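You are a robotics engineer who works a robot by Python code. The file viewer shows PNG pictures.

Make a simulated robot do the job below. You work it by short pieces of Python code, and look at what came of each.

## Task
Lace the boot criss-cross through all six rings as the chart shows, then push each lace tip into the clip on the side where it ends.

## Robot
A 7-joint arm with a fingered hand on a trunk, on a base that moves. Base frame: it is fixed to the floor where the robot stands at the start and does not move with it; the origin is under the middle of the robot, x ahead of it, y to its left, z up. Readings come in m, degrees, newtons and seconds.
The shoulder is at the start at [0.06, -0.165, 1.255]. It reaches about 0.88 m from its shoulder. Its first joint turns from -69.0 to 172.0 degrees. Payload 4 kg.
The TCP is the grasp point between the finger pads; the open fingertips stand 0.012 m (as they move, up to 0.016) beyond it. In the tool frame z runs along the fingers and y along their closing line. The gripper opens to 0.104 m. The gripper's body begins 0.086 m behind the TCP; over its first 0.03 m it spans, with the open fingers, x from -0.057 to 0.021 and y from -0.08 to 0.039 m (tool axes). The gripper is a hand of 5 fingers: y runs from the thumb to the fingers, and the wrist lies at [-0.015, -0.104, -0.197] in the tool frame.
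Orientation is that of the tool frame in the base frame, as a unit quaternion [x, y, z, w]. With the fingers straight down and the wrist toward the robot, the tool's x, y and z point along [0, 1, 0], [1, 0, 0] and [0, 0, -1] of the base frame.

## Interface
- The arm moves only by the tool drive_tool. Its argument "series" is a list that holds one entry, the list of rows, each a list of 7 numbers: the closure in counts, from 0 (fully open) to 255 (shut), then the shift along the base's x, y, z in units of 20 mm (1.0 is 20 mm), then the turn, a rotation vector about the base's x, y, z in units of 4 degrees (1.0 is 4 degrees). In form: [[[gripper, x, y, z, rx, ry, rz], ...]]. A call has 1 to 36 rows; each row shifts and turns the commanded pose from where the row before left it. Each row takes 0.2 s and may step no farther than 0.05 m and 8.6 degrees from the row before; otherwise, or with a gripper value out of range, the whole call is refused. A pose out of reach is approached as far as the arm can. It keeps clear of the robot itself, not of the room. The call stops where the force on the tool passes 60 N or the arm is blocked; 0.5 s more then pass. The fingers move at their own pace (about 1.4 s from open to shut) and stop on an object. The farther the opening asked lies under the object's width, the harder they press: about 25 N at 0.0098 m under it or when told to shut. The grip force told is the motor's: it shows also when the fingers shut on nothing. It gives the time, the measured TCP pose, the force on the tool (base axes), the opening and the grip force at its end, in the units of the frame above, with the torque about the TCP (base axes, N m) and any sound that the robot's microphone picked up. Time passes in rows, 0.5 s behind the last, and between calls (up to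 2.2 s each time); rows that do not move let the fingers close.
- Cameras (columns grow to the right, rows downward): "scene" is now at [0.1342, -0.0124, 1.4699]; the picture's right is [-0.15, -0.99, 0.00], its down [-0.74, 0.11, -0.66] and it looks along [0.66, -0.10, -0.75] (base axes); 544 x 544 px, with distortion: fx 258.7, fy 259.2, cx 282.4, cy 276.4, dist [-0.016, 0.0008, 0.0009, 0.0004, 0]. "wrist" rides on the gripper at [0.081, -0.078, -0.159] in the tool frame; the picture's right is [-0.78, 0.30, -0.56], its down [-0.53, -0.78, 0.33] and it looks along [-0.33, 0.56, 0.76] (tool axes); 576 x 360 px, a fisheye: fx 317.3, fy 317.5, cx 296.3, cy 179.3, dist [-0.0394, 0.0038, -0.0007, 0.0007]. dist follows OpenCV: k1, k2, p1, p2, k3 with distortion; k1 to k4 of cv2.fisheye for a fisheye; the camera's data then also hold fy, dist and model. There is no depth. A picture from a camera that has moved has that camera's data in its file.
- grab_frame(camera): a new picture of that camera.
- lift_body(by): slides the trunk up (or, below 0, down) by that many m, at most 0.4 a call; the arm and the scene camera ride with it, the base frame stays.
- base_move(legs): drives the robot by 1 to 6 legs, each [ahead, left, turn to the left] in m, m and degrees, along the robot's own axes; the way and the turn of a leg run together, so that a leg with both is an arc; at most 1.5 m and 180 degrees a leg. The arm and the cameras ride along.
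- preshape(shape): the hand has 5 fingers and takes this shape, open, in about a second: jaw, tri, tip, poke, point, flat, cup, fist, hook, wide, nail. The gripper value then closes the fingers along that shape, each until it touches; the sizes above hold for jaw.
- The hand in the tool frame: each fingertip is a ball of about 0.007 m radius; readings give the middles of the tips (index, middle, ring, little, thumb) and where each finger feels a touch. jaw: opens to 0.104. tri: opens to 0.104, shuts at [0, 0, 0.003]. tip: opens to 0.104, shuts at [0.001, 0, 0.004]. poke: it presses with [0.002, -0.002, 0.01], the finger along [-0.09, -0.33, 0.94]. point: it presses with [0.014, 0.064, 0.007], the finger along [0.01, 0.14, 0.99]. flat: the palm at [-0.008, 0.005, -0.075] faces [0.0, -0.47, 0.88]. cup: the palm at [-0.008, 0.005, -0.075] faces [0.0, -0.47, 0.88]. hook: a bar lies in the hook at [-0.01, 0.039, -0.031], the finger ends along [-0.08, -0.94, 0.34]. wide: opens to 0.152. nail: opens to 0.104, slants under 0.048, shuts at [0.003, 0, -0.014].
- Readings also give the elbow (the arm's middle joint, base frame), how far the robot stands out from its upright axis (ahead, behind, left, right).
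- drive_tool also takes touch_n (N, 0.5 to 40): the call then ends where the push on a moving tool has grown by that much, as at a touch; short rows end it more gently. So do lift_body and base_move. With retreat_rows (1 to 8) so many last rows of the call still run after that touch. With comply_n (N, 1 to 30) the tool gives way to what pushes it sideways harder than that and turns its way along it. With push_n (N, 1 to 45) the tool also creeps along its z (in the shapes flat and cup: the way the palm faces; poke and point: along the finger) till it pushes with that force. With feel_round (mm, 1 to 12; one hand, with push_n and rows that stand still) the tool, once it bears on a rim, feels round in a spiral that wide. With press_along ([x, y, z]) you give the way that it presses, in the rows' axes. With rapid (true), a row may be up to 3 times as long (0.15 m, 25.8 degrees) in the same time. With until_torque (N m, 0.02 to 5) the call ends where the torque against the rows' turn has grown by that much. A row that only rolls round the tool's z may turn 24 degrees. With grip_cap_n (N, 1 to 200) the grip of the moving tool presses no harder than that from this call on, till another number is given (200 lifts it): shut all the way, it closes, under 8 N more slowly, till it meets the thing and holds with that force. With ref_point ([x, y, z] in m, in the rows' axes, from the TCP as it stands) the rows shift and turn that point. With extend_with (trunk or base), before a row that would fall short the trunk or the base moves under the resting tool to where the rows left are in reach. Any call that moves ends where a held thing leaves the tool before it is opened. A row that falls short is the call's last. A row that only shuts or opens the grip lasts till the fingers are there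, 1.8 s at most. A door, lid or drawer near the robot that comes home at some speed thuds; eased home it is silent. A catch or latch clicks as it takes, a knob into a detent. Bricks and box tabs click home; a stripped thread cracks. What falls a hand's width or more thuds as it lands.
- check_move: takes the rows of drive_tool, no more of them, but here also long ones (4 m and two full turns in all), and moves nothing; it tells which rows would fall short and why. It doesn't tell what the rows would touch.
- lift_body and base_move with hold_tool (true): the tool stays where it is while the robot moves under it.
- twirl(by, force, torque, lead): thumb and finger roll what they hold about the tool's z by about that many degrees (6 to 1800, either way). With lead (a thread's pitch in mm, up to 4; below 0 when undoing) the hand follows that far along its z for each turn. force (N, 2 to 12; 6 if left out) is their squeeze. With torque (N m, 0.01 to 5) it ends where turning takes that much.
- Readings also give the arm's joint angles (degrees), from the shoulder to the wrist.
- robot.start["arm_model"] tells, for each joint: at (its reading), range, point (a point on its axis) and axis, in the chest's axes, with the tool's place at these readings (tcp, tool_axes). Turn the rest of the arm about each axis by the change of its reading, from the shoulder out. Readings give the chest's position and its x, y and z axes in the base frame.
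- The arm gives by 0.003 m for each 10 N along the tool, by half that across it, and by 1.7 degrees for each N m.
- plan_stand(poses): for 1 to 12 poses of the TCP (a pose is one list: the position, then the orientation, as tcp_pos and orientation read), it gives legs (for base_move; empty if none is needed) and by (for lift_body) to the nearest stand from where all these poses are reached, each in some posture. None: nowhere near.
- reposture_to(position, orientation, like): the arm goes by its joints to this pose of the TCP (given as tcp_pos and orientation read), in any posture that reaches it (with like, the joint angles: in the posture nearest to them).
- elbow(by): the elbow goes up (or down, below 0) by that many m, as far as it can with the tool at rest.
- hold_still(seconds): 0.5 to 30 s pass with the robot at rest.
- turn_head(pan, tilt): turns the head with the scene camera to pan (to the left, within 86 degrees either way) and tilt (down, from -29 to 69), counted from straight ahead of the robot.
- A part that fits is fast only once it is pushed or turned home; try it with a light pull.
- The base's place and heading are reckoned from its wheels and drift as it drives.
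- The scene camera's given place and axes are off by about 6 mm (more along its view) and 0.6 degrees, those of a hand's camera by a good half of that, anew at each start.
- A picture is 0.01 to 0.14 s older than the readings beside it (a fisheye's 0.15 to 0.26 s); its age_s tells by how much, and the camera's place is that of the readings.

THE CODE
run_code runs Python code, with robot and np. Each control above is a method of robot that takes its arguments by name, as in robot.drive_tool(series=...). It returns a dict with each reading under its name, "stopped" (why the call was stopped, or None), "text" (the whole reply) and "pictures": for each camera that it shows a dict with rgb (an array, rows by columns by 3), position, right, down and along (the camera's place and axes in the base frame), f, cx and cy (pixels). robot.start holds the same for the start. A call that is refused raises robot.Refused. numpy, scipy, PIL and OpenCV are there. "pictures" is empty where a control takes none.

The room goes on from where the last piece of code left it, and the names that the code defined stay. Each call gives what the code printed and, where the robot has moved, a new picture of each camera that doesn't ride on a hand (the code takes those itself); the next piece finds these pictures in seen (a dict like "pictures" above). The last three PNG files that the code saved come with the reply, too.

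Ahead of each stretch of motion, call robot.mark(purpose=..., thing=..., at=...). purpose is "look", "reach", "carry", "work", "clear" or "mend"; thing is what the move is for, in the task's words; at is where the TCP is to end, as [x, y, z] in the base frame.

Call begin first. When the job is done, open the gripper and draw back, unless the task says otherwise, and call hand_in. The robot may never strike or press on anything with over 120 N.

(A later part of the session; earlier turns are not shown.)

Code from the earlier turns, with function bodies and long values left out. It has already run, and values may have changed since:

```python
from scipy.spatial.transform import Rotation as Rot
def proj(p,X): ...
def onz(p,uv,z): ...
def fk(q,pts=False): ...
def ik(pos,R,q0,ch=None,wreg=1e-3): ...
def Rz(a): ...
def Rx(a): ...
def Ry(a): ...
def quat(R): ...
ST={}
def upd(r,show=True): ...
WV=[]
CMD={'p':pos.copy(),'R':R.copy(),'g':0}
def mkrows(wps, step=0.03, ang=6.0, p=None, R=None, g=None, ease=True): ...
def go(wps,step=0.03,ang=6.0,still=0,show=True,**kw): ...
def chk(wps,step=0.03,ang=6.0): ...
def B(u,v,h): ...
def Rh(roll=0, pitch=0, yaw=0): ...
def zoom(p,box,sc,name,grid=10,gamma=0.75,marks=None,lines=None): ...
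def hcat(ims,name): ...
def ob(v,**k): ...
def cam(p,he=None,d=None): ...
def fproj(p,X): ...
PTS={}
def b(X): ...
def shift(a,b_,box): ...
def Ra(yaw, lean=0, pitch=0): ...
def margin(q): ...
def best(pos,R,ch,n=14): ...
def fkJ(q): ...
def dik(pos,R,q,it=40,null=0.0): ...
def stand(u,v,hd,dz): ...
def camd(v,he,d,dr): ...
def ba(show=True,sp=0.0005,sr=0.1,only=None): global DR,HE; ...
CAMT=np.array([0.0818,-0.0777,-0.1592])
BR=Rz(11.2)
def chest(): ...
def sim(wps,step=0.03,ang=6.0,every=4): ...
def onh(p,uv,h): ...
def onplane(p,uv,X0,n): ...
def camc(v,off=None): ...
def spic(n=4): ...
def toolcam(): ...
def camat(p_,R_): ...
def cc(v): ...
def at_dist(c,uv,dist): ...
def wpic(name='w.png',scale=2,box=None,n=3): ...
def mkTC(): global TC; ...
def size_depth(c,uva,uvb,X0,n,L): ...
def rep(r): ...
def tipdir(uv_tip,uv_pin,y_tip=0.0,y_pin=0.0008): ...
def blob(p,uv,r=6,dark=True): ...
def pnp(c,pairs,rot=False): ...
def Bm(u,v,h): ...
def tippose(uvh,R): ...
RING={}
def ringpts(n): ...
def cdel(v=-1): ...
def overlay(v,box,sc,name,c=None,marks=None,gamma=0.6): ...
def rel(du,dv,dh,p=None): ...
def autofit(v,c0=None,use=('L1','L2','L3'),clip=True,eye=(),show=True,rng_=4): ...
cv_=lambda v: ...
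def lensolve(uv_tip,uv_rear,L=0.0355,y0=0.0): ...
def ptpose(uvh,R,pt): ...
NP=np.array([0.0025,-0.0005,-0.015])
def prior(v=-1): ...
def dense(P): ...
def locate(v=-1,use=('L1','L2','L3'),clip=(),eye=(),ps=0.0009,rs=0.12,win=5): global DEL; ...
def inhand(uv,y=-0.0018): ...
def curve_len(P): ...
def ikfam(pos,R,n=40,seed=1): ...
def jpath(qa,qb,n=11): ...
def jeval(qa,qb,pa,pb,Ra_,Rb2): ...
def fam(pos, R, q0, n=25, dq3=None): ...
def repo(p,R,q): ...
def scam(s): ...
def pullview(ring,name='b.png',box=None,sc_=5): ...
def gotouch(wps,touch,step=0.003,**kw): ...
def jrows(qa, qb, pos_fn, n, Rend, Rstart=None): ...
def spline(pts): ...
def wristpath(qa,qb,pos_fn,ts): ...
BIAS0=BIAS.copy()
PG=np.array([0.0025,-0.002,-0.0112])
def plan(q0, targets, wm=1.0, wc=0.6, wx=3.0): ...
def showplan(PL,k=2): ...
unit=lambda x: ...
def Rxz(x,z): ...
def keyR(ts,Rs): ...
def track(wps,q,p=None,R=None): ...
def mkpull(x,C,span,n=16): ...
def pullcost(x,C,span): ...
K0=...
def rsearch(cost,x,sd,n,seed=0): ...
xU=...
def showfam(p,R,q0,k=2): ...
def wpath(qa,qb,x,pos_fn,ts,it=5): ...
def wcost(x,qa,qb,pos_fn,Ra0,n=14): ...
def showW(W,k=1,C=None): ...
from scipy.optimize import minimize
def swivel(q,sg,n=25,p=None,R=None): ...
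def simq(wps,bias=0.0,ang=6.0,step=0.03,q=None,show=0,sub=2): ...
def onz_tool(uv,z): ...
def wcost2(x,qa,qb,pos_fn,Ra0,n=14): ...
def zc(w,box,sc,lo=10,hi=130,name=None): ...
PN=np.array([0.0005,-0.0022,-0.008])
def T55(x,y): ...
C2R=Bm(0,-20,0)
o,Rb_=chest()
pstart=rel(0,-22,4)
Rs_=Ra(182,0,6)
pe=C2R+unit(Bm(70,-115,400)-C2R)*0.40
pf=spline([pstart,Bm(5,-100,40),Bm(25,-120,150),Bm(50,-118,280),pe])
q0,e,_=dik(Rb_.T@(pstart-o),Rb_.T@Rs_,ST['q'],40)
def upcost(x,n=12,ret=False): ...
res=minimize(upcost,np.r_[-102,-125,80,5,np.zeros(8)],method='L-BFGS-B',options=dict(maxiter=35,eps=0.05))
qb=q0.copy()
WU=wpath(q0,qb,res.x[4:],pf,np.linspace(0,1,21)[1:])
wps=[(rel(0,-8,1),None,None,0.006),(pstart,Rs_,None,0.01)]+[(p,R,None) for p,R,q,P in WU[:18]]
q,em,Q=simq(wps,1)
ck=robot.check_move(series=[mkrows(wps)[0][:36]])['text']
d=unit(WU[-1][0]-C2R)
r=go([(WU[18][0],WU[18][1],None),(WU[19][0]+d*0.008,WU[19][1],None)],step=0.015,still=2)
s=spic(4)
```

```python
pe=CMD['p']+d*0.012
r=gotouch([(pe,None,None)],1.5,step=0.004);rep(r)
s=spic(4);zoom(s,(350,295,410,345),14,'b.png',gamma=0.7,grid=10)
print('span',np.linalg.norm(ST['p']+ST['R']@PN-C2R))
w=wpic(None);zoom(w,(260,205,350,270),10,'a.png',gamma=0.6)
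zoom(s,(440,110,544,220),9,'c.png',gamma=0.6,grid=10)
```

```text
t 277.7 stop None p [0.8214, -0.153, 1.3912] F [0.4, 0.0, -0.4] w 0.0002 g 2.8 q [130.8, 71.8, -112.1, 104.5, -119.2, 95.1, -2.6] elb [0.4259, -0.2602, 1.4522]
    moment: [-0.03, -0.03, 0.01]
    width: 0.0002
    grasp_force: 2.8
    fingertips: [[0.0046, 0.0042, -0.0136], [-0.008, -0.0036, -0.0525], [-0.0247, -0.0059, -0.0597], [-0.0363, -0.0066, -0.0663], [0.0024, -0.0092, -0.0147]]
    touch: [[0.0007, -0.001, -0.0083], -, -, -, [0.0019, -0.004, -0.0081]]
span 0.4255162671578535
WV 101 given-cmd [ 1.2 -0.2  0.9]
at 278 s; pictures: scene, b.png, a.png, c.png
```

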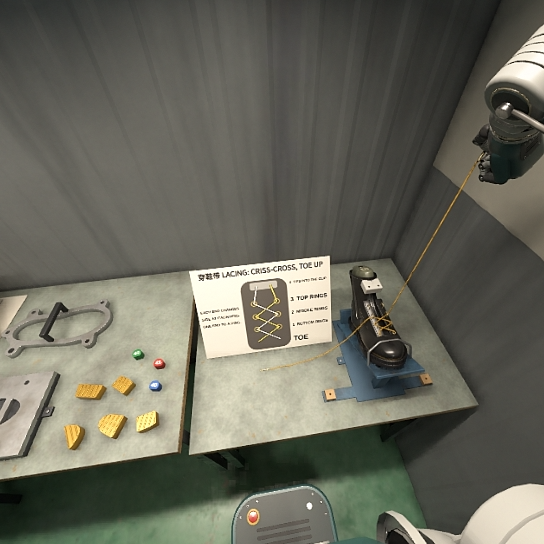

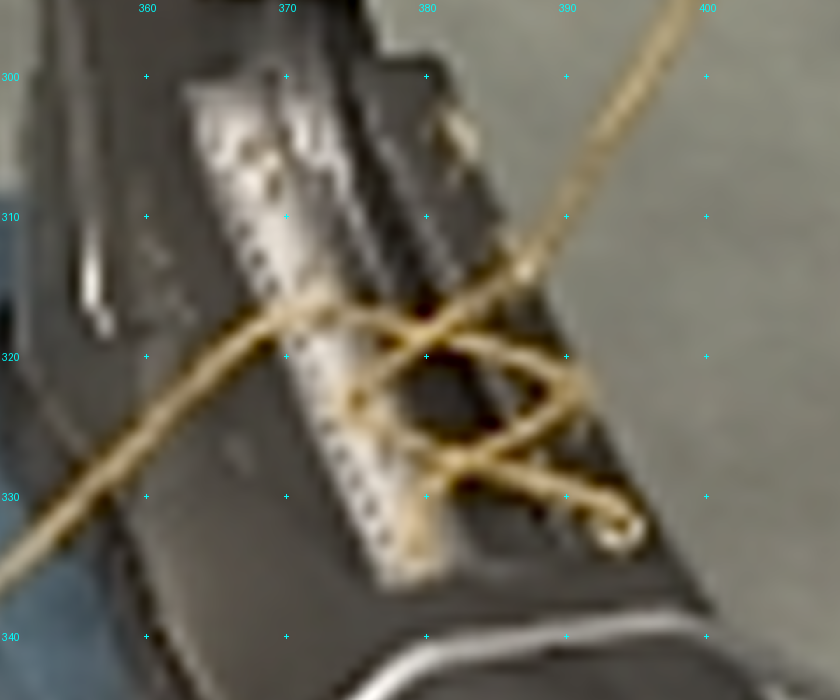

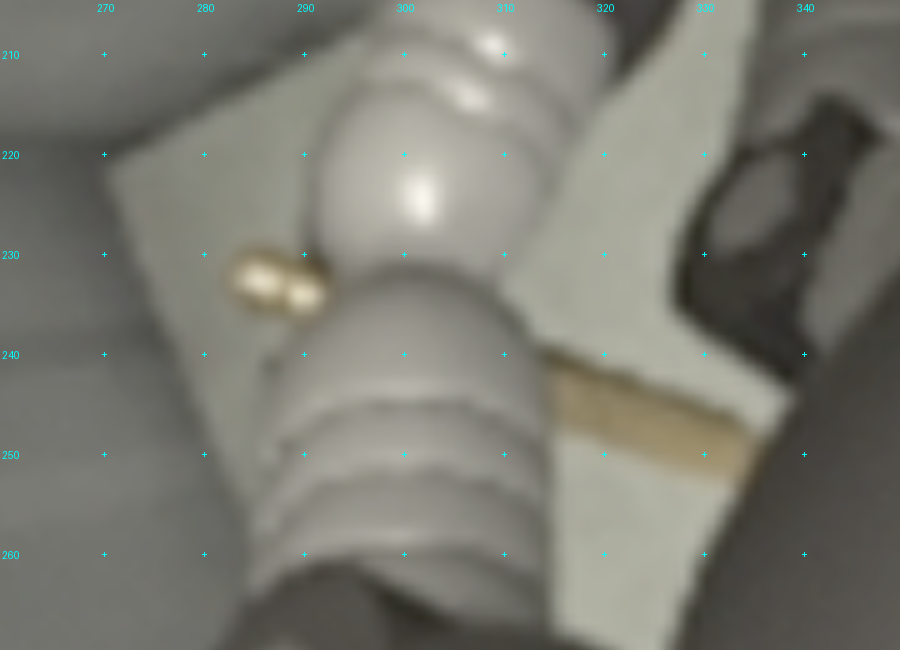

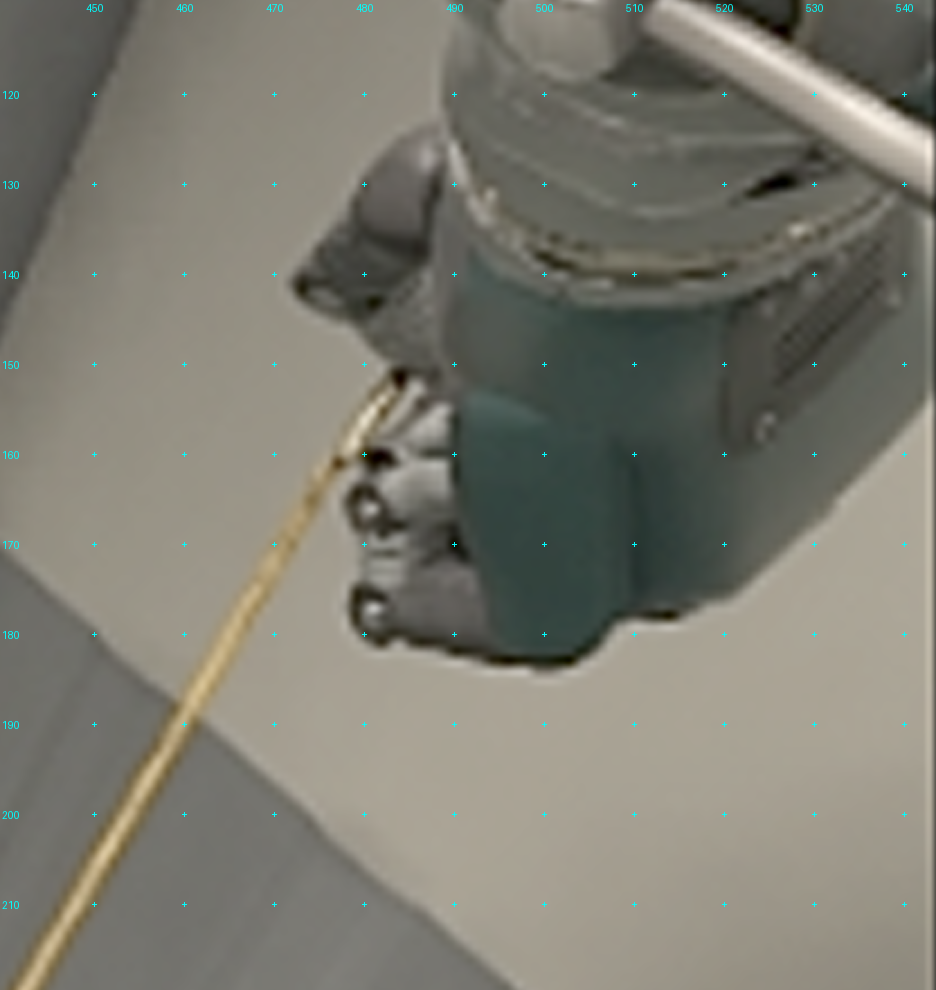

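```python
o,Rb_=chest();qa=ST['q'].copy()
pE=Bm(10,-55,42);RE=Ra(0,0,13)
qb,e,_=dik(Rb_.T@(pE-o),Rb_.T@RE,np.array([66,85,-96,110,35,-30,62.]),60);print(np.round(qb),e)
pf=spline([CMD['p'],Bm(52,-118,305),Bm(28,-118,205),Bm(12,-98,110),pE])
res=minimize(wcost2,np.array([5,-10,25,20,10,-15,40,40,3,-10,25,25.]),args=(qa,qb,pf,ST['R']),method='L-BFGS-B',options=dict(maxiter=35,eps=0.05));print(res.fun,np.round(res.x))
xW=res.x;W=wpath(qa,qb,xW,pf,np.linspace(0,1,33)[1:]);showW(W,2,C2R)
wps=[(p,R,None) for p,R,q,P in W]
for bs in (0,1,3):
    q,em,Q=simq(wps,bs,ang=8.4);print(bs,np.round(q),em,np.abs(np.diff(Q,axis=0)).max(),len(Q))
print(robot.check_move(series=[mkrows(wps,0.03,8.4)[0][:36]])['text'])
```

```text
[ 64.  86. -95. 108.  22. -23.  70.] 8.319787477803657e-10
24.532698212083076 [  2. -12.  23.  21.   5. -26.  34.  38.  -0. -26.  23.  29.]
1 [  66 -116  379] [ 128   73 -111  103 -113   94    7] x [ 0.16 -0.81  0.56] z [ 0.86 -0.16 -0.48] cam [ -21 -114  554] wr [-57 -14 536] span 0.397
3 [  62 -117  356] [ 125   74 -109  101 -107   92   17] x [ 0.03 -0.92  0.4 ] z [ 0.85 -0.19 -0.49] cam [ -31 -134  526] wr [-52 -29 527] span 0.374
5 [  58 -117  332] [ 122   75 -107   99 -102   90   27] x [-0.13 -0.97  0.23] z [ 0.83 -0.23 -0.51] cam [ -42 -150  497] wr [-47 -45 516] span 0.351
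7 [  53 -118  309] [ 119   76 -105   97  -96   88   37] x [-0.3  -0.95  0.05] z [ 0.79 -0.28 -0.55] cam [ -55 -161  466] wr [-42 -62 504] span 0.329
9 [  48 -119  286] [ 115   77 -103   95  -91   85   47] x [-0.47 -0.88 -0.11] z [ 0.74 -0.32 -0.6 ] cam [ -70 -167  434] wr [-39 -80 488] span 0.306
11 [  42 -119  263] [ 111   78 -101   93  -86   82   56] x [-0.62 -0.75 -0.25] z [ 0.67 -0.34 -0.66] cam [ -84 -170  403] wr [ -39 -100  470] span 0.284
13 [  36 -119  240] [ 107   80 -100   91  -81   77   64] x [-0.74 -0.57 -0.36] z [ 0.61 -0.34 -0.72] cam [-100 -169  371] wr [ -43 -121  449] span 0.262
15 [  31 -119  217] [103  83 -99  90 -75  70  71] x [-0.82 -0.35 -0.45] z [ 0.56 -0.31 -0.77] cam [-115 -166  338] wr [ -53 -143  423] span 0.240
17 [  25 -117  193] [ 98  86 -99  90 -68  62  76] x [-0.85 -0.12 -0.51] z [ 0.52 -0.26 -0.81] cam [-130 -160  303] wr [ -68 -164  391] span 0.218
19 [  21 -114  170] [ 93  89 -99  91 -60  52  79] x [-0.84  0.11 -0.53] z [ 0.5  -0.2  -0.84] cam [-144 -149  269] wr [ -87 -178  355] span 0.195
21 [  17 -110  146] [  87   91 -100   92  -50   41   81] x [-0.79  0.34 -0.51] z [ 0.5  -0.14 -0.86] cam [-155 -132  236] wr [-108 -184  317] span 0.173
23 [  13 -103  124] [  81   93 -100   95  -38   29   81] x [-0.69  0.56 -0.45] z [ 0.49 -0.09 -0.87] cam [-162 -107  208] wr [-128 -179  279] span 0.150
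25 [ 11 -94 102] [  74   93 -100   98  -25   16   79] x [-0.56  0.75 -0.35] z [ 0.47 -0.06 -0.88] cam [-163  -74  188] wr [-145 -162  247] span 0.127
27 [ 10 -83  81] [ 68  92 -98 102 -10   3  77] x [-0.39  0.89 -0.23] z [ 0.43 -0.04 -0.9 ] cam [-153  -38  178] wr [-154 -135  224] span 0.103
29 [ 10 -69  62] [ 65  90 -97 106   6 -10  73] x [-0.2   0.98 -0.1 ] z [ 0.35 -0.02 -0.94] cam [-133   -3  176] wr [-152 -102  212] span 0.079
31 [ 10 -55  42] [ 64  86 -95 108  22 -23  70] x [-0.  1. -0.] z [ 0.22  0.   -0.97] cam [-101   27  180] wr [-136  -70  211] span 0.056
0 [ 30.  86. -59. 108.  26. -25.  64.] 9.574219710183353e-05 60.10315967469984 32
1 [ 37.  86. -66. 108.  25. -24.  65.] 4.203008244462559e-05 44.12940788494019 32
3 [ 49.  86. -80. 108.  24. -24.  67.] 1.244656790084297e-05 19.364649777336147 32
every row is in reach
fingertips at the last pose, as now bent (base frame): [[0.75, -0.1, 1.044], [0.737, -0.116, 1.082], [0.736, -0.133, 1.088], [0.736, -0.144, 1.094], [0.738, -0.106, 1.044]]
at 278 s; pictures: scene
```

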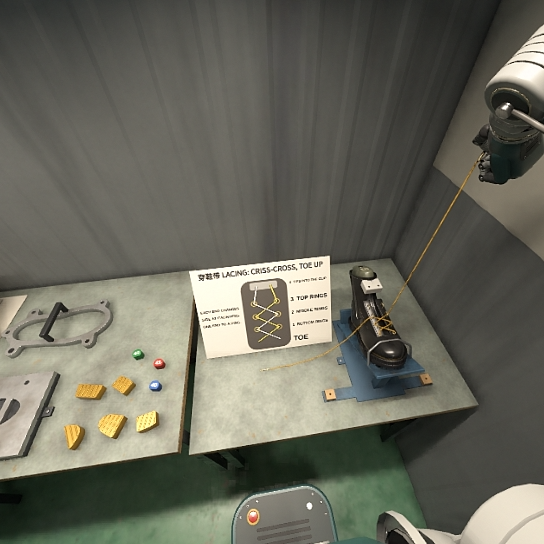

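```python
robot.mark(purpose='carry',thing='lace tip from the middle right ring, toward the top left ring',at=Bm(12,-10,14).tolist())
r=go(wps[:23],ang=8.4);rep(r)
qa=ST['q'].copy()
pH=Bm(12,-22,14)
qb,e,_=dik(Rb_.T@(pE-o),Rb_.T@RE,np.array([qa[0]-18,86,qa[2]+3,108,22,-23,70.]),60);print(np.round(qb),e)
pf2=spline([CMD['p'],Bm(10,-88,90),pE])
for via in ([0,0,0,0],[0,4,3,0],[0,8,6,0],[0,-4,6,4]):
    W3=wpath(qa,qb,np.array(via,float),pf2,np.linspace(0,1,15)[1:]);w3=[(p,R,None) for p,R,q,P in W3]
    print(via,[(np.round(simq(w3,bs,ang=8.4)[0][0]),np.round(np.abs(np.diff(simq(w3,bs,ang=8.4)[2],axis=0)).max())) for bs in (0,1,3)])
s=spic(3);zoom(s,(330,220,500,400),5,'b.png',gamma=0.8,grid=20)
```

```text
t 283.5 stop None p [0.7676, -0.1533, 1.1221] F [-0.2, -0.3, 0.2] w 0.0002 g 2.6 q [98.5, 92.1, -113.6, 94.1, -46.8, 35.3, 82.5] elb [0.3428, -0.3007, 1.3731]
  err mm [3.  1.7 0.6] deg [-0.6  -0.11  0.27]
    moment: [0.01, -0.02, 0.01]
    width: 0.0002
    grasp_force: 2.6
    fingertips: [[0.0046, 0.0042, -0.0136], [-0.008, -0.0036, -0.0525], [-0.0247, -0.0059, -0.0597], [-0.0363, -0.0066, -0.0663], [0.0024, -0.0092, -0.0147]]
    touch: [[0.0007, -0.0016, -0.0079], -, -, -, [0.0018, -0.0042, -0.0083]]
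[  79.   86. -111.  108.   21.  -23.   72.] 8.120600894241064e-10
[0, 0, 0, 0] [(np.float64(61.0), np.float64(26.0)), (np.float64(64.0), np.float64(20.0)), (np.float64(68.0), np.float64(9.0))]
[0, 4, 3, 0] [(np.float64(67.0), np.float64(19.0)), (np.float64(69.0), np.float64(14.0)), (np.float64(71.0), np.float64(7.0))]
[0, 8, 6, 0] [(np.float64(76.0), np.float64(18.0)), (np.float64(75.0), np.float64(13.0)), (np.float64(72.0), np.float64(6.0))]
[0, -4, 6, 4] [(np.float64(75.0), np.float64(19.0)), (np.float64(73.0), np.float64(14.0)), (np.float64(71.0), np.float64(7.0))]
at 284 s; pictures: scene, b.png
```

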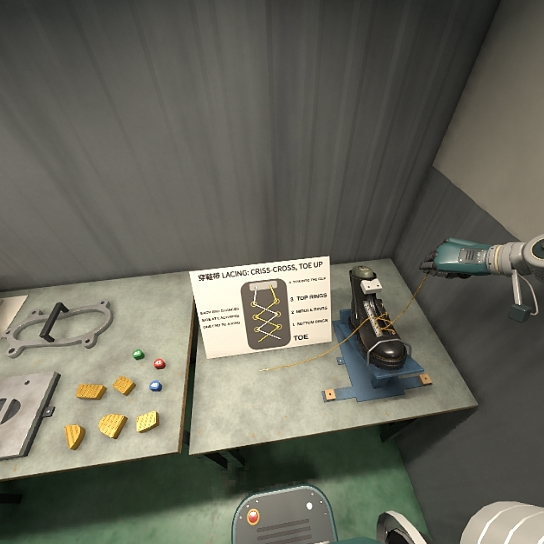

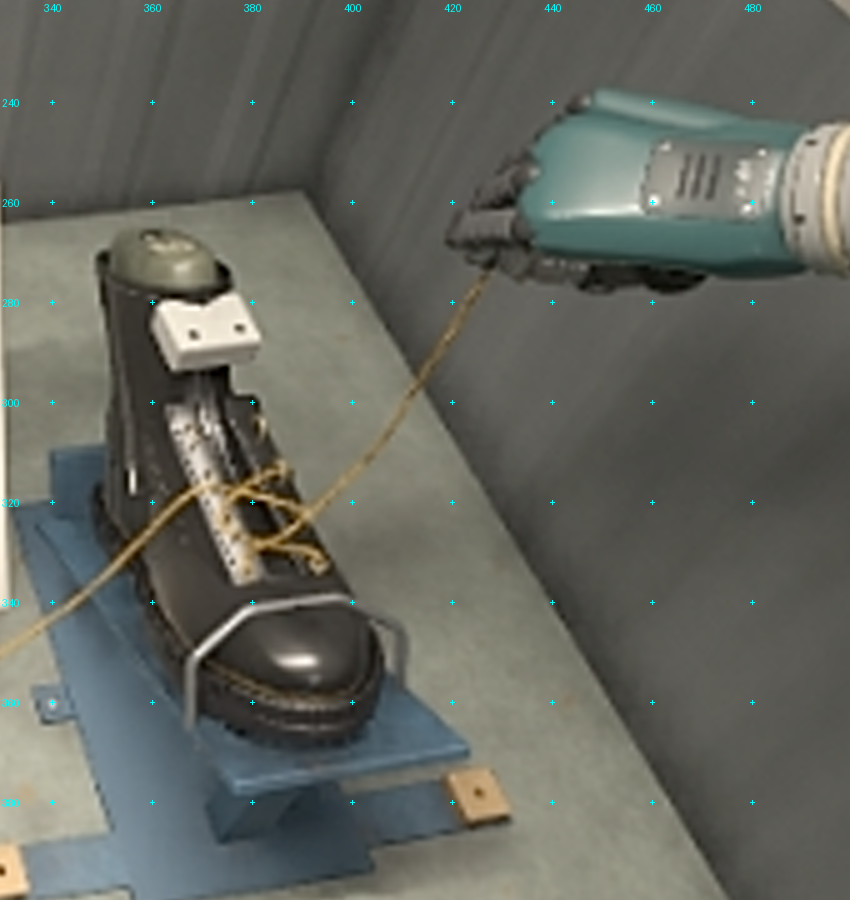

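```python
BIAS=BIAS0;DEL=BR@np.array([1.8,-1.8,0.3])/1000;PN=np.array([0.0015,-0.0027,-0.0082])
W3=wpath(qa,qb,np.array([0,5,4,0.]),pf2,np.linspace(0,1,15)[1:]);w3=[(p,R,None) for p,R,q,P in W3]
RL=Ra(0,2,11)
w3+=[ptpose((12,-32,32),Ra(0,1,12),PN),ptpose((12,-12,22),RL,PN)+(0.012,),ptpose((12,0,18),RL,PN)+(0.008,)]
ck=robot.check_move(series=[mkrows(w3,0.03,8.4)[0][:36]])['text'];print(ck[:60])
if ck.startswith('every row'):
    r=go(w3,ang=8.4,still=2);rep(r)
    w=wpic('w.png')
    c=locate(-1,use=('L1','L2','L3'),clip=('CL','CR'),ps=0.002)
    overlay(-1,(210,110,370,310),6,'a.png',c=c)
```

```text
every row is in reach
fingertips at the last pose, as now be
t 290.1 stop None p [0.7434, -0.0489, 0.9988] F [0.0, -0.5, -0.3] w 0.0002 g 3.4 q [36.1, 78.5, -67.1, 109.3, 20.9, -31.3, 68.1] elb [0.3882, -0.2823, 1.3138]
  err mm [0.2 0.6 2.1] deg [-0.58  0.05  0.3 ]
    mean force: [0.23, 0.05, 0.09]
    moment: [0.03, -0.01, -0.01]
    width: 0.0002
    grasp_force: 3.4
    fingertips: [[0.0046, 0.0042, -0.0136], [-0.008, -0.0036, -0.0525], [-0.0247, -0.0059, -0.0597], [-0.0363, -0.0066, -0.0663], [0.0024, -0.0092, -0.0147]]
    touch: [[0.0017, -0.0005, -0.0079], -, -, -, [0.0022, -0.0046, -0.009]]
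WV 102 given-cmd [-0.4 -0.1  2.3]
DEL [ 3.1 -0.7  2.7] vs prior [ 0.7  1.1 -0.5] rms 3.17 NP [14.2  2.  27.5]
at 290 s; pictures: scene, w.png, a.png
```

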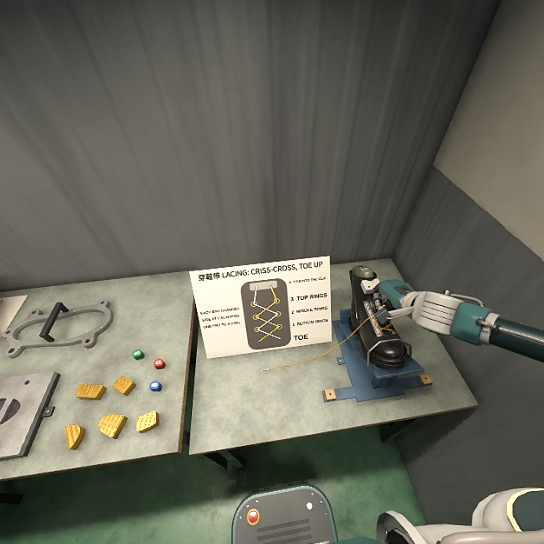

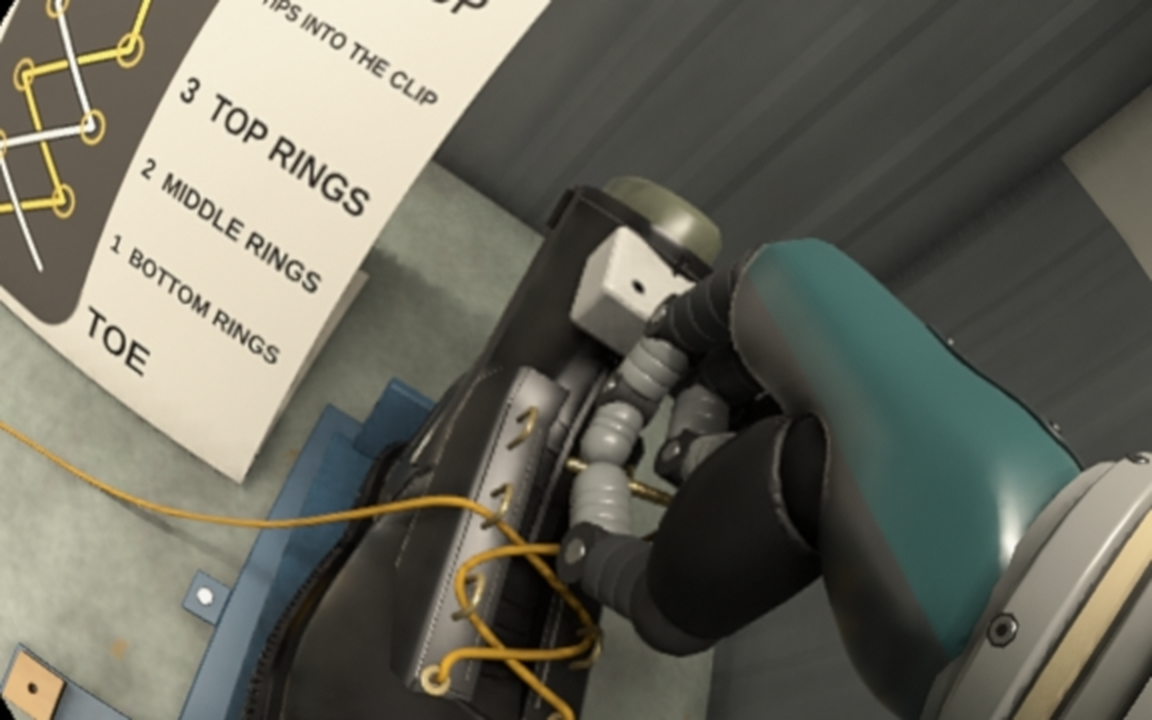

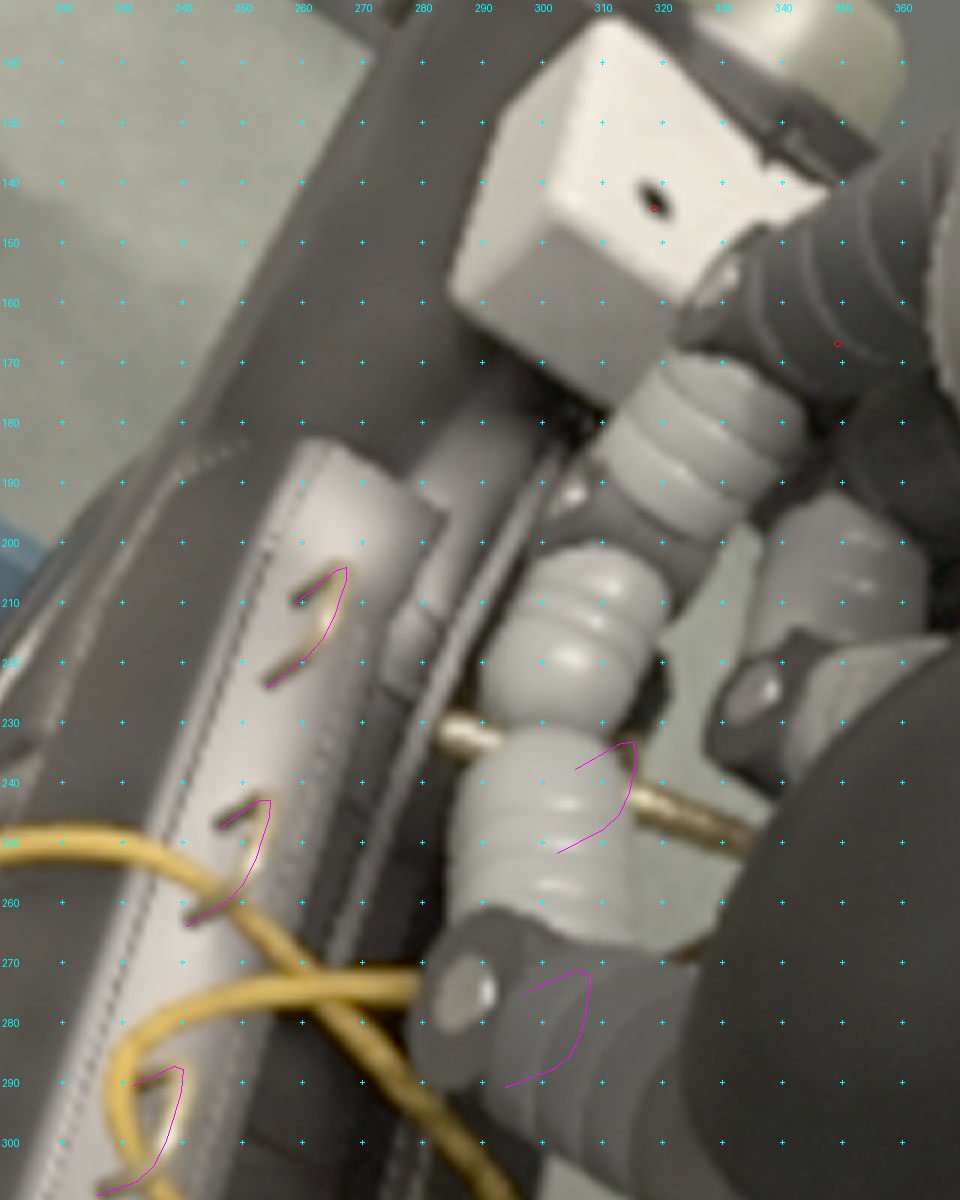

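```python
c=locate(-1,use=('L1','L2','L3'),clip=('CL',),eye=[('EL',(217.3,339.5))],ps=0.002)
DEL=BR@np.array([2.2,-1.5,0.8])/1000
RL=Ra(-3,3,7)
wp=[ptpose((12.5,20,14),Ra(-2,3,9),PN),ptpose((13,29,11),RL,PN),ptpose((13,30.5,3),RL,PN)]
robot.mark(purpose='carry',thing='lace tip, laid on the left eyestay to take it by its rear',at=ptpose((13,30.5,-3.5),RL,PN)[0].tolist())
r=go(wp,step=0.008,ang=3)
r=gotouch([ptpose((13,30.5,-4.5),RL,PN)],2.5,step=0.0015);rep(r)
w=wpic('w.png');c=locate(-1,use=(),ps=0.002)
overlay(-1,(240,150,370,340),6,'a.png',c=c)
print(b(CMD['p']+DEL+ST['R']@PN))
```

```text
DEL [ 3.  -0.9  2.3] vs prior [ 0.6  1.  -0.8] rms 0.47 NP [14.1  1.8 27.1]
t 291.8 stop None p [0.7373, -0.0182, 0.9836] F [-1.0, -0.1, -0.3] w 0.0002 g 2.7 q [37.1, 73.7, -67.2, 109.5, 24.6, -38.4, 67.5] elb [0.4062, -0.2702, 1.2916]
  err mm [-0.   1.7  2.7] deg [-0.39  0.12  0.3 ]
t 293.1 stop None p [0.7385, -0.0204, 0.9747] F [-1.2, -0.2, 0.2] w 0.0002 g 3.0 q [36.3, 73.1, -67.2, 108.4, 23.4, -37.6, 68.2] elb [0.4061, -0.2692, 1.2928]
    moment: [-0.01, 0.01, -0.01]
    width: 0.0002
    grasp_force: 3.0
    fingertips: [[0.0046, 0.0042, -0.0136], [-0.008, -0.0036, -0.0525], [-0.0247, -0.0059, -0.0597], [-0.0363, -0.0066, -0.0663], [0.0024, -0.0092, -0.0147]]
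    touch: [[0.0021, -0.0013, -0.0074], -, -, -, [0.0015, -0.004, -0.0093]]
WV 103 given-cmd [ 0.4 -0.8  2. ]
DEL [ 3.2 -2.5  2.8] vs prior [0. 0. 0.] rms 0.00 NP [15.4 30.1  4.6]
[14.0326 29.5612 -2.4559]
at 293 s; pictures: scene, w.png, a.png
```

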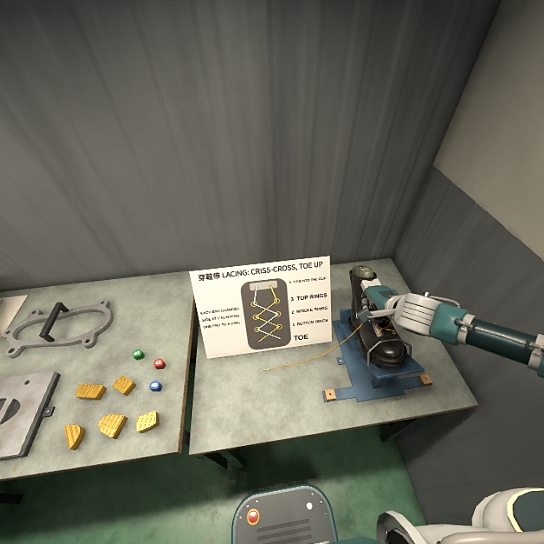

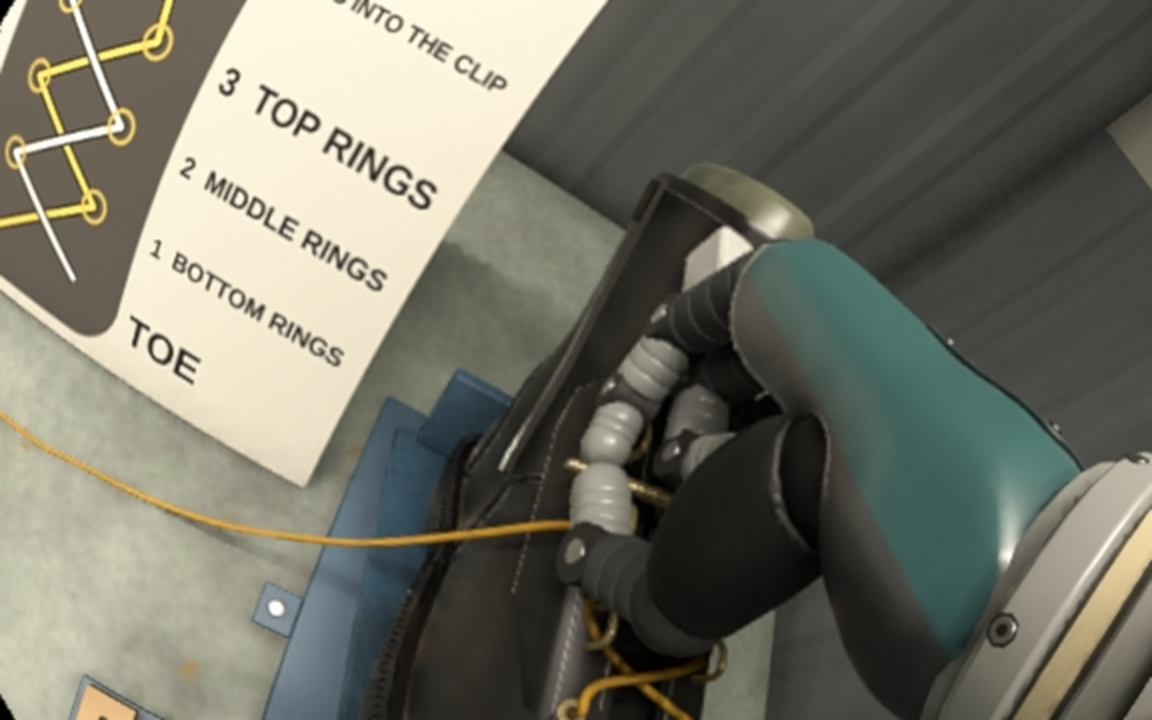

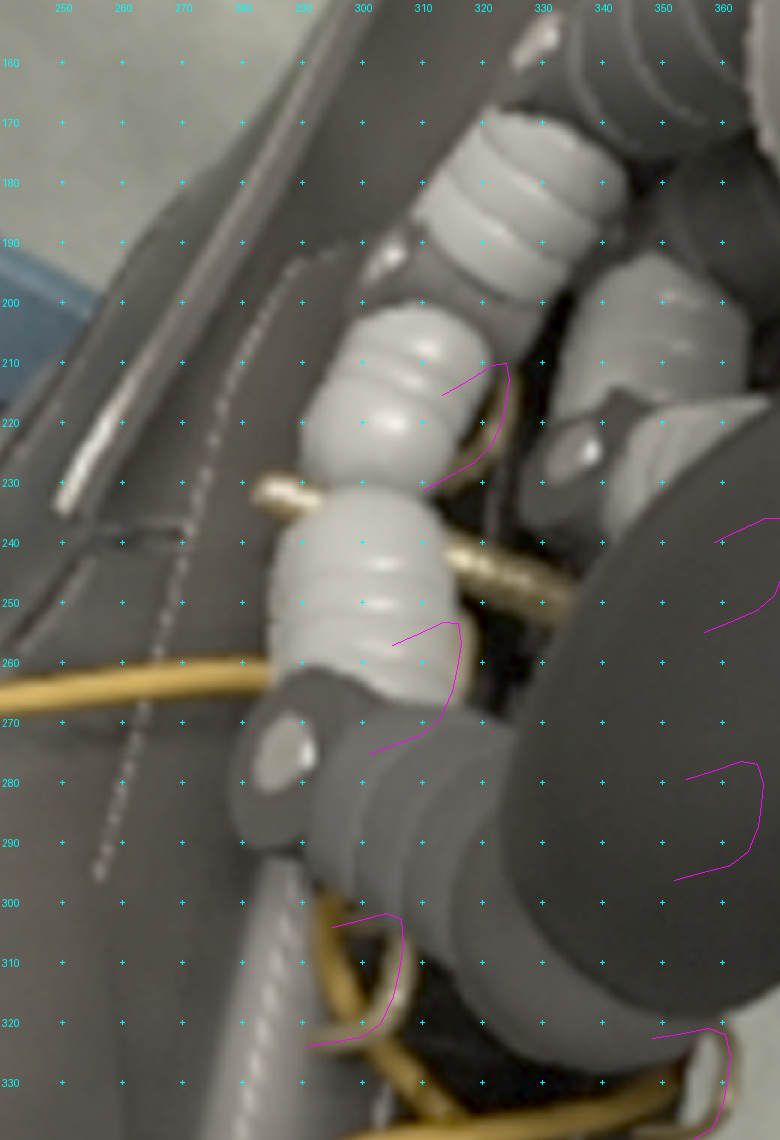

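```python
c=locate(-1,use=('L1',),eye=[('EL',(284,355))],ps=0.002)
robot.mark(purpose='reach',thing='rear of the lace tip on the left eyestay',at=ptpose((13,4,-4),RL,PG)[0].tolist())
r=go([(rel(-0.5,0,-1.2),None,None),(None,None,228)],still=3);rep(r)
RG=Ra(0,-2,10)
r=go([ptpose((12.5,30,16),Ra(-2,2,10),NP),ptpose((12.5,20,19),Ra(-1,0,11),NP),ptpose((12.5,9,16),RG,NP),ptpose((13,4,9),RG,NP)],step=0.008,ang=4,still=2);rep(r)
w=wpic('w.png');c=locate(-1,use=('L1','L2','L3'),clip=(),ps=0.002)
overlay(-1,(235,180,355,300),8,'a.png',c=c,marks=[fproj(c,CMD['p']+DEL+ST['R']@PG)[0]])
```

```text
DEL [ 2.2 -1.2  6.3] vs prior [-1.   1.2  3.5] rms 0.67 NP [14.4 31.4  8.1]
t 294.8 stop None p [0.736, -0.0196, 0.9741] F [-3.3, 0.6, -0.9] w 0.012 g 0.0 q [36.0, 72.9, -67.3, 108.4, 22.9, -37.4, 68.3] elb [0.4034, -0.2672, 1.288]
  err mm [-0.8  0.4  1.9] deg [-0.32 -0.12  0.62]
    mean force: [-1.23, 0.96, -0.24]
    moment: [-0.06, -0.1, 0.1]
    width: 0.012
    grasp_force: 0.0
    fingertips: [[0.0029, 0.0124, -0.0139], [-0.0078, -0.004, -0.0483], [-0.0256, -0.007, -0.0565], [-0.036, -0.0078, -0.062], [0.0034, -0.0132, -0.0147]]
    touch: [[-0.0008, 0.052, -0.037], -, -, -, -]
t 297.3 stop None p [0.7399, -0.0329, 0.9874] F [-4.5, 21.8, 16.6] w 0.0127 g 0.0 q [35.3, 75.0, -66.4, 109.1, 19.4, -36.8, 67.2] elb [0.399, -0.2702, 1.2991]
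  err mm [-2.4 15.2 12.7] deg [0.44 0.63 0.33]
    mean force: [-4.5, 19.39, 16.09]
    moment: [-0.16, 0.5, -0.5]
    width: 0.0127
    grasp_force: 0.0
    fingertips: [[0.0024, 0.0131, -0.0128], [-0.0078, -0.004, -0.0483], [-0.0256, -0.007, -0.0565], [-0.036, -0.0078, -0.062], [0.0072, -0.0126, -0.0152]]
    touch: [[0.0029, 0.0514, -0.0318], -, -, -, [0.0033, -0.0156, -0.0075]]
WV 104 given-cmd [ 0.7 16.2 12. ]
DEL [ 2.7 14.  13.5] vs prior [-0.7 -0.5  0.7] rms 0.81 NP [13.7 19.  16.3]
at 297 s; pictures: scene, w.png, a.png
```

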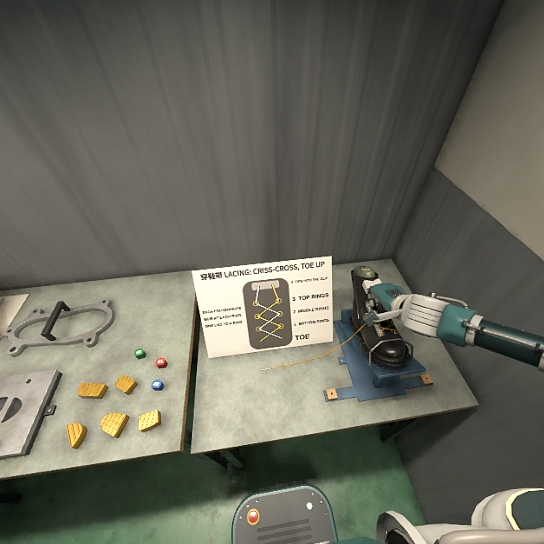

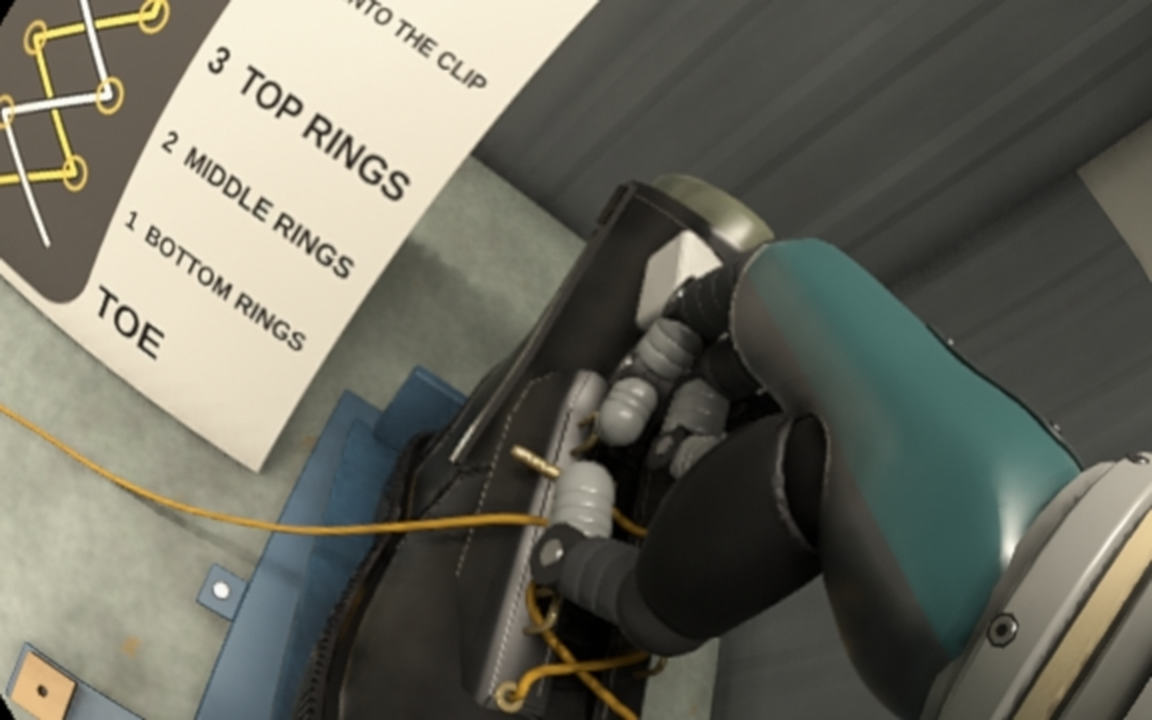

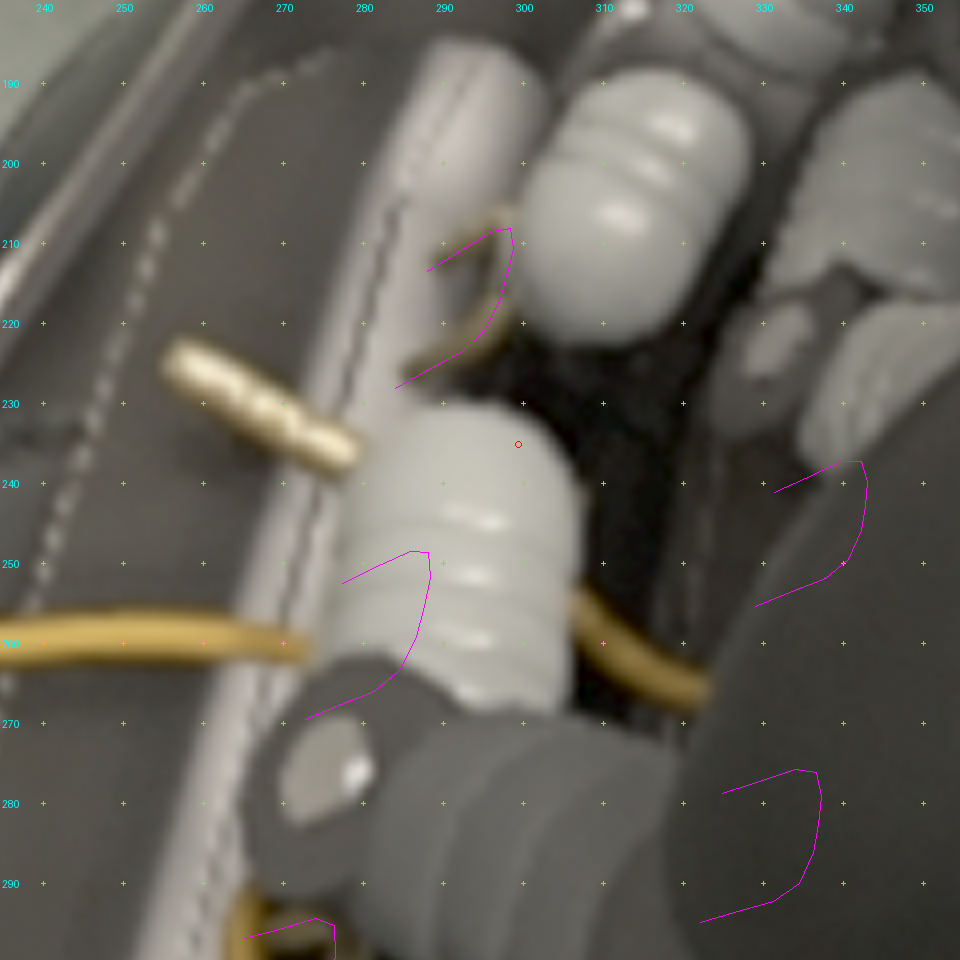

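```python
DEL=BR@np.array([2.2,-1.2,1.0])/1000
robot.mark(purpose='mend',thing='thumb caught on the middle left ring',at=ptpose((10.5,20,22),RG,NP)[0].tolist())
print(b(CMD['p']+DEL+ST['R']@NP))
r=go([ptpose((11.5,17,16),RG,NP),ptpose((10.5,19.5,22),RG,NP)],step=0.012,still=2);rep(r)
w=wpic('w.png');c=locate(-1,use=('L1','L3'),clip=(),eye=(),ps=0.001)
overlay(-1,(235,180,355,340),7,'a.png',c=c,marks=[fproj(c,CMD['p']+DEL+ST['R']@PG)[0]])
```

```text
[13.1198  3.8645  3.7318]
t 298.6 stop None p [0.7382, -0.0337, 0.9959] F [0.5, 1.1, -0.1] w 0.011 g 0.1 q [35.4, 75.6, -65.8, 112.0, 18.6, -39.9, 67.5] elb [0.3999, -0.2737, 1.3007]
  err mm [ 1.3 -0.3  2.9] deg [-0.32  0.22  0.1 ]
    mean force: [0.2, 0.01, -0.11]
    moment: [0.02, 0.0, 0.0]
    width: 0.011
    grasp_force: 0.1
    fingertips: [[0.0024, 0.0131, -0.0128], [-0.0089, -0.0038, -0.0477], [-0.0246, -0.007, -0.0558], [-0.0374, -0.0082, -0.062], [0.0027, -0.0137, -0.0157]]
WV 105 given-cmd [0.7 1.7 2. ]
DEL [ 2.8 -2.   2.2] vs prior [-0.8 -1.9 -0.5] rms 0.63 NP [11.1 18.8 23.3]
at 299 s; pictures: scene, w.png, a.png
```

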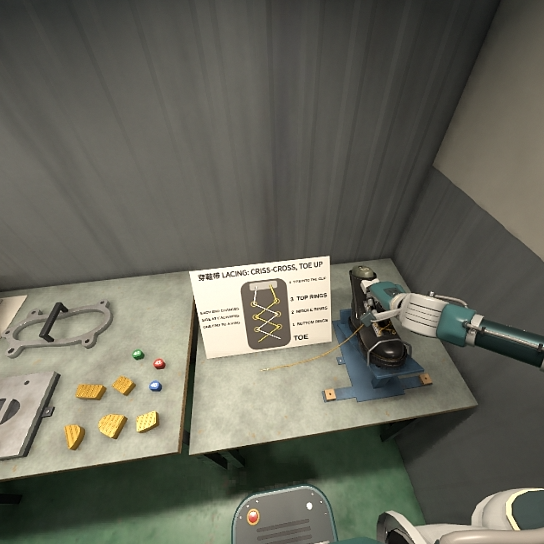

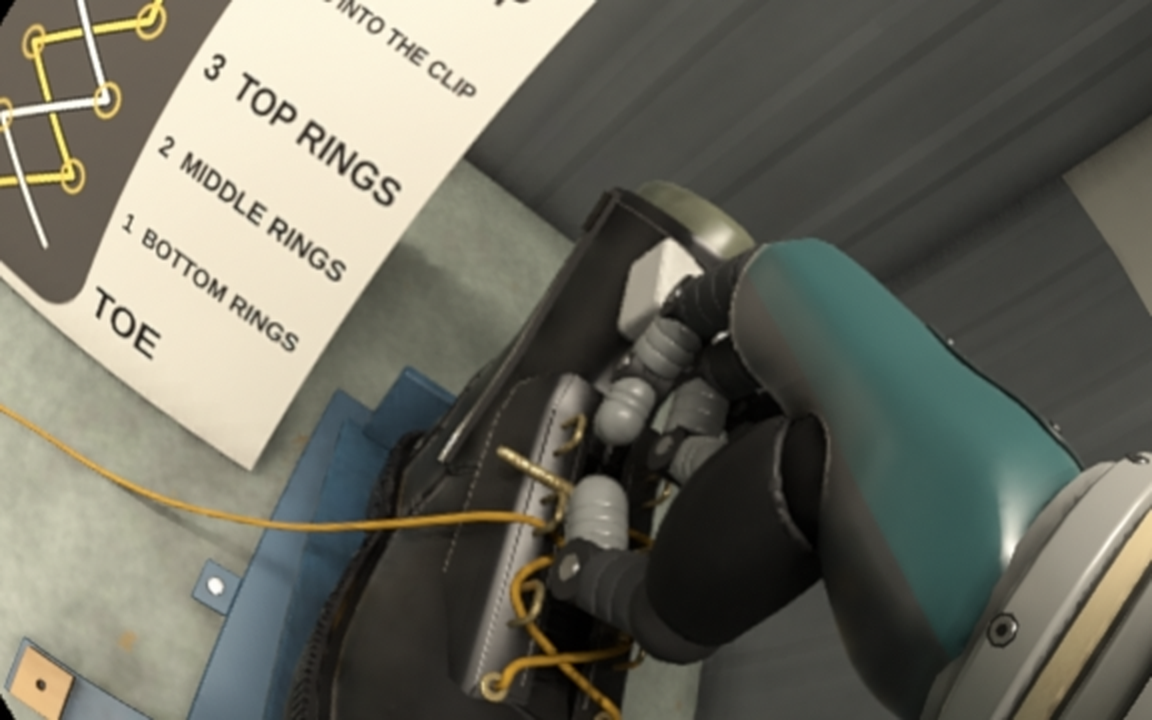

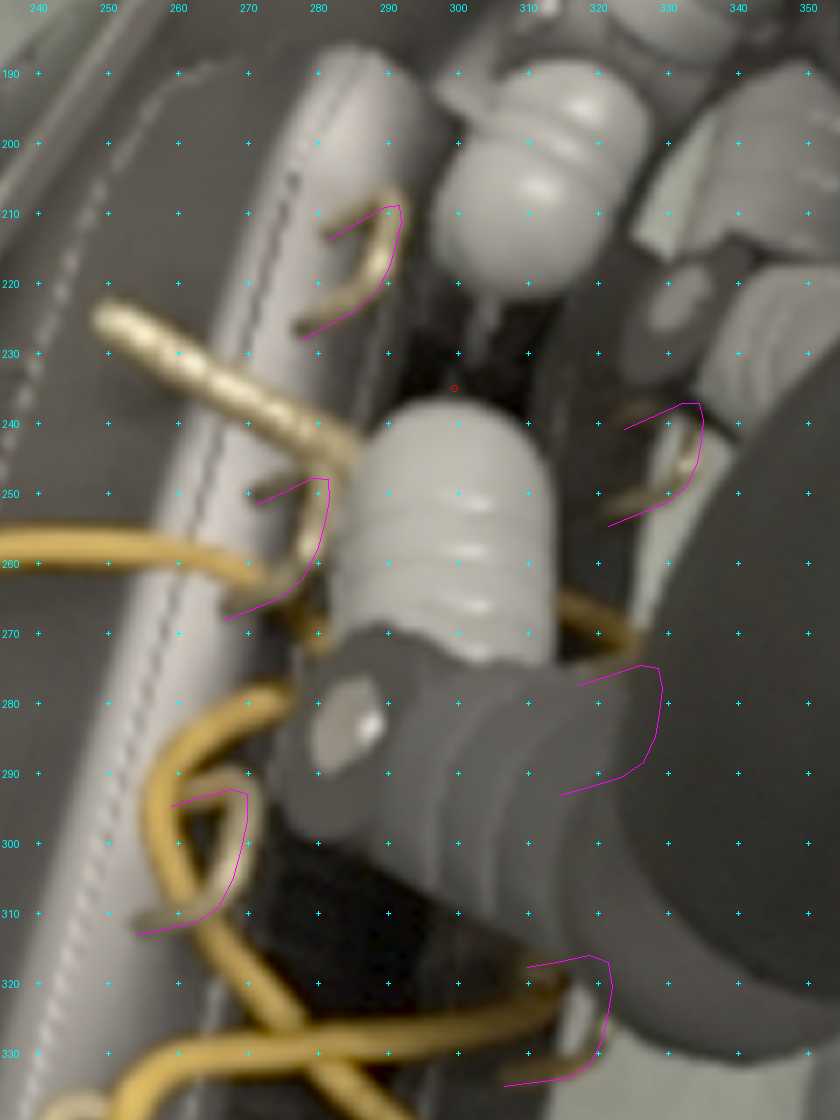

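```python
c=locate(-1,use=('L1','L2','L3','R3'),clip=(),eye=[('EL',(246.3,343.5))],ps=0.001)
for h in (-5,-3.7,-2): print(h,[np.round(b(onh(c,uv,h)),1) for uv in [(248.5,224),(266,234.5),(284,244.5)]],[np.round(b(onh(WV[104]['c'],uv,h)),1) for uv in [(255.5,224),(278,236.5)]])
s=spic(4);zoom(s,(335,260,425,370),8,'b.png',gamma=0.7,grid=10,lines=[proj(scam(s),RING[k]) for k in ('L1','L2','L3')],marks=[proj(scam(s),PTS[k]) for k in ('EL','ER','CL')])
```

```text
DEL [ 2.4 -2.2  2.3] vs prior [-1.2 -2.1 -0.5] rms 0.82 NP [10.7 18.6 23.3]
-5 [array([14.5, 40.6, -5. ]), array([14.6, 27. , -5. ]), array([15.2, 12.4, -5. ])] [array([15.3, 39.9, -5. ]), array([16.1, 22.9, -5. ])]
-3.7 [array([13.6, 41.2, -3.7]), array([13.8, 27.7, -3.7]), array([14.3, 13.1, -3.7])] [array([14.4, 40.4, -3.7]), array([15.2, 23.6, -3.7])]
-2 [array([12.5, 41.9, -2. ]), array([12.6, 28.5, -2. ]), array([13.1, 14.2, -2. ])] [array([13.3, 41.2, -2. ]), array([14. , 24.5, -2. ])]
at 299 s; pictures: b.png
```

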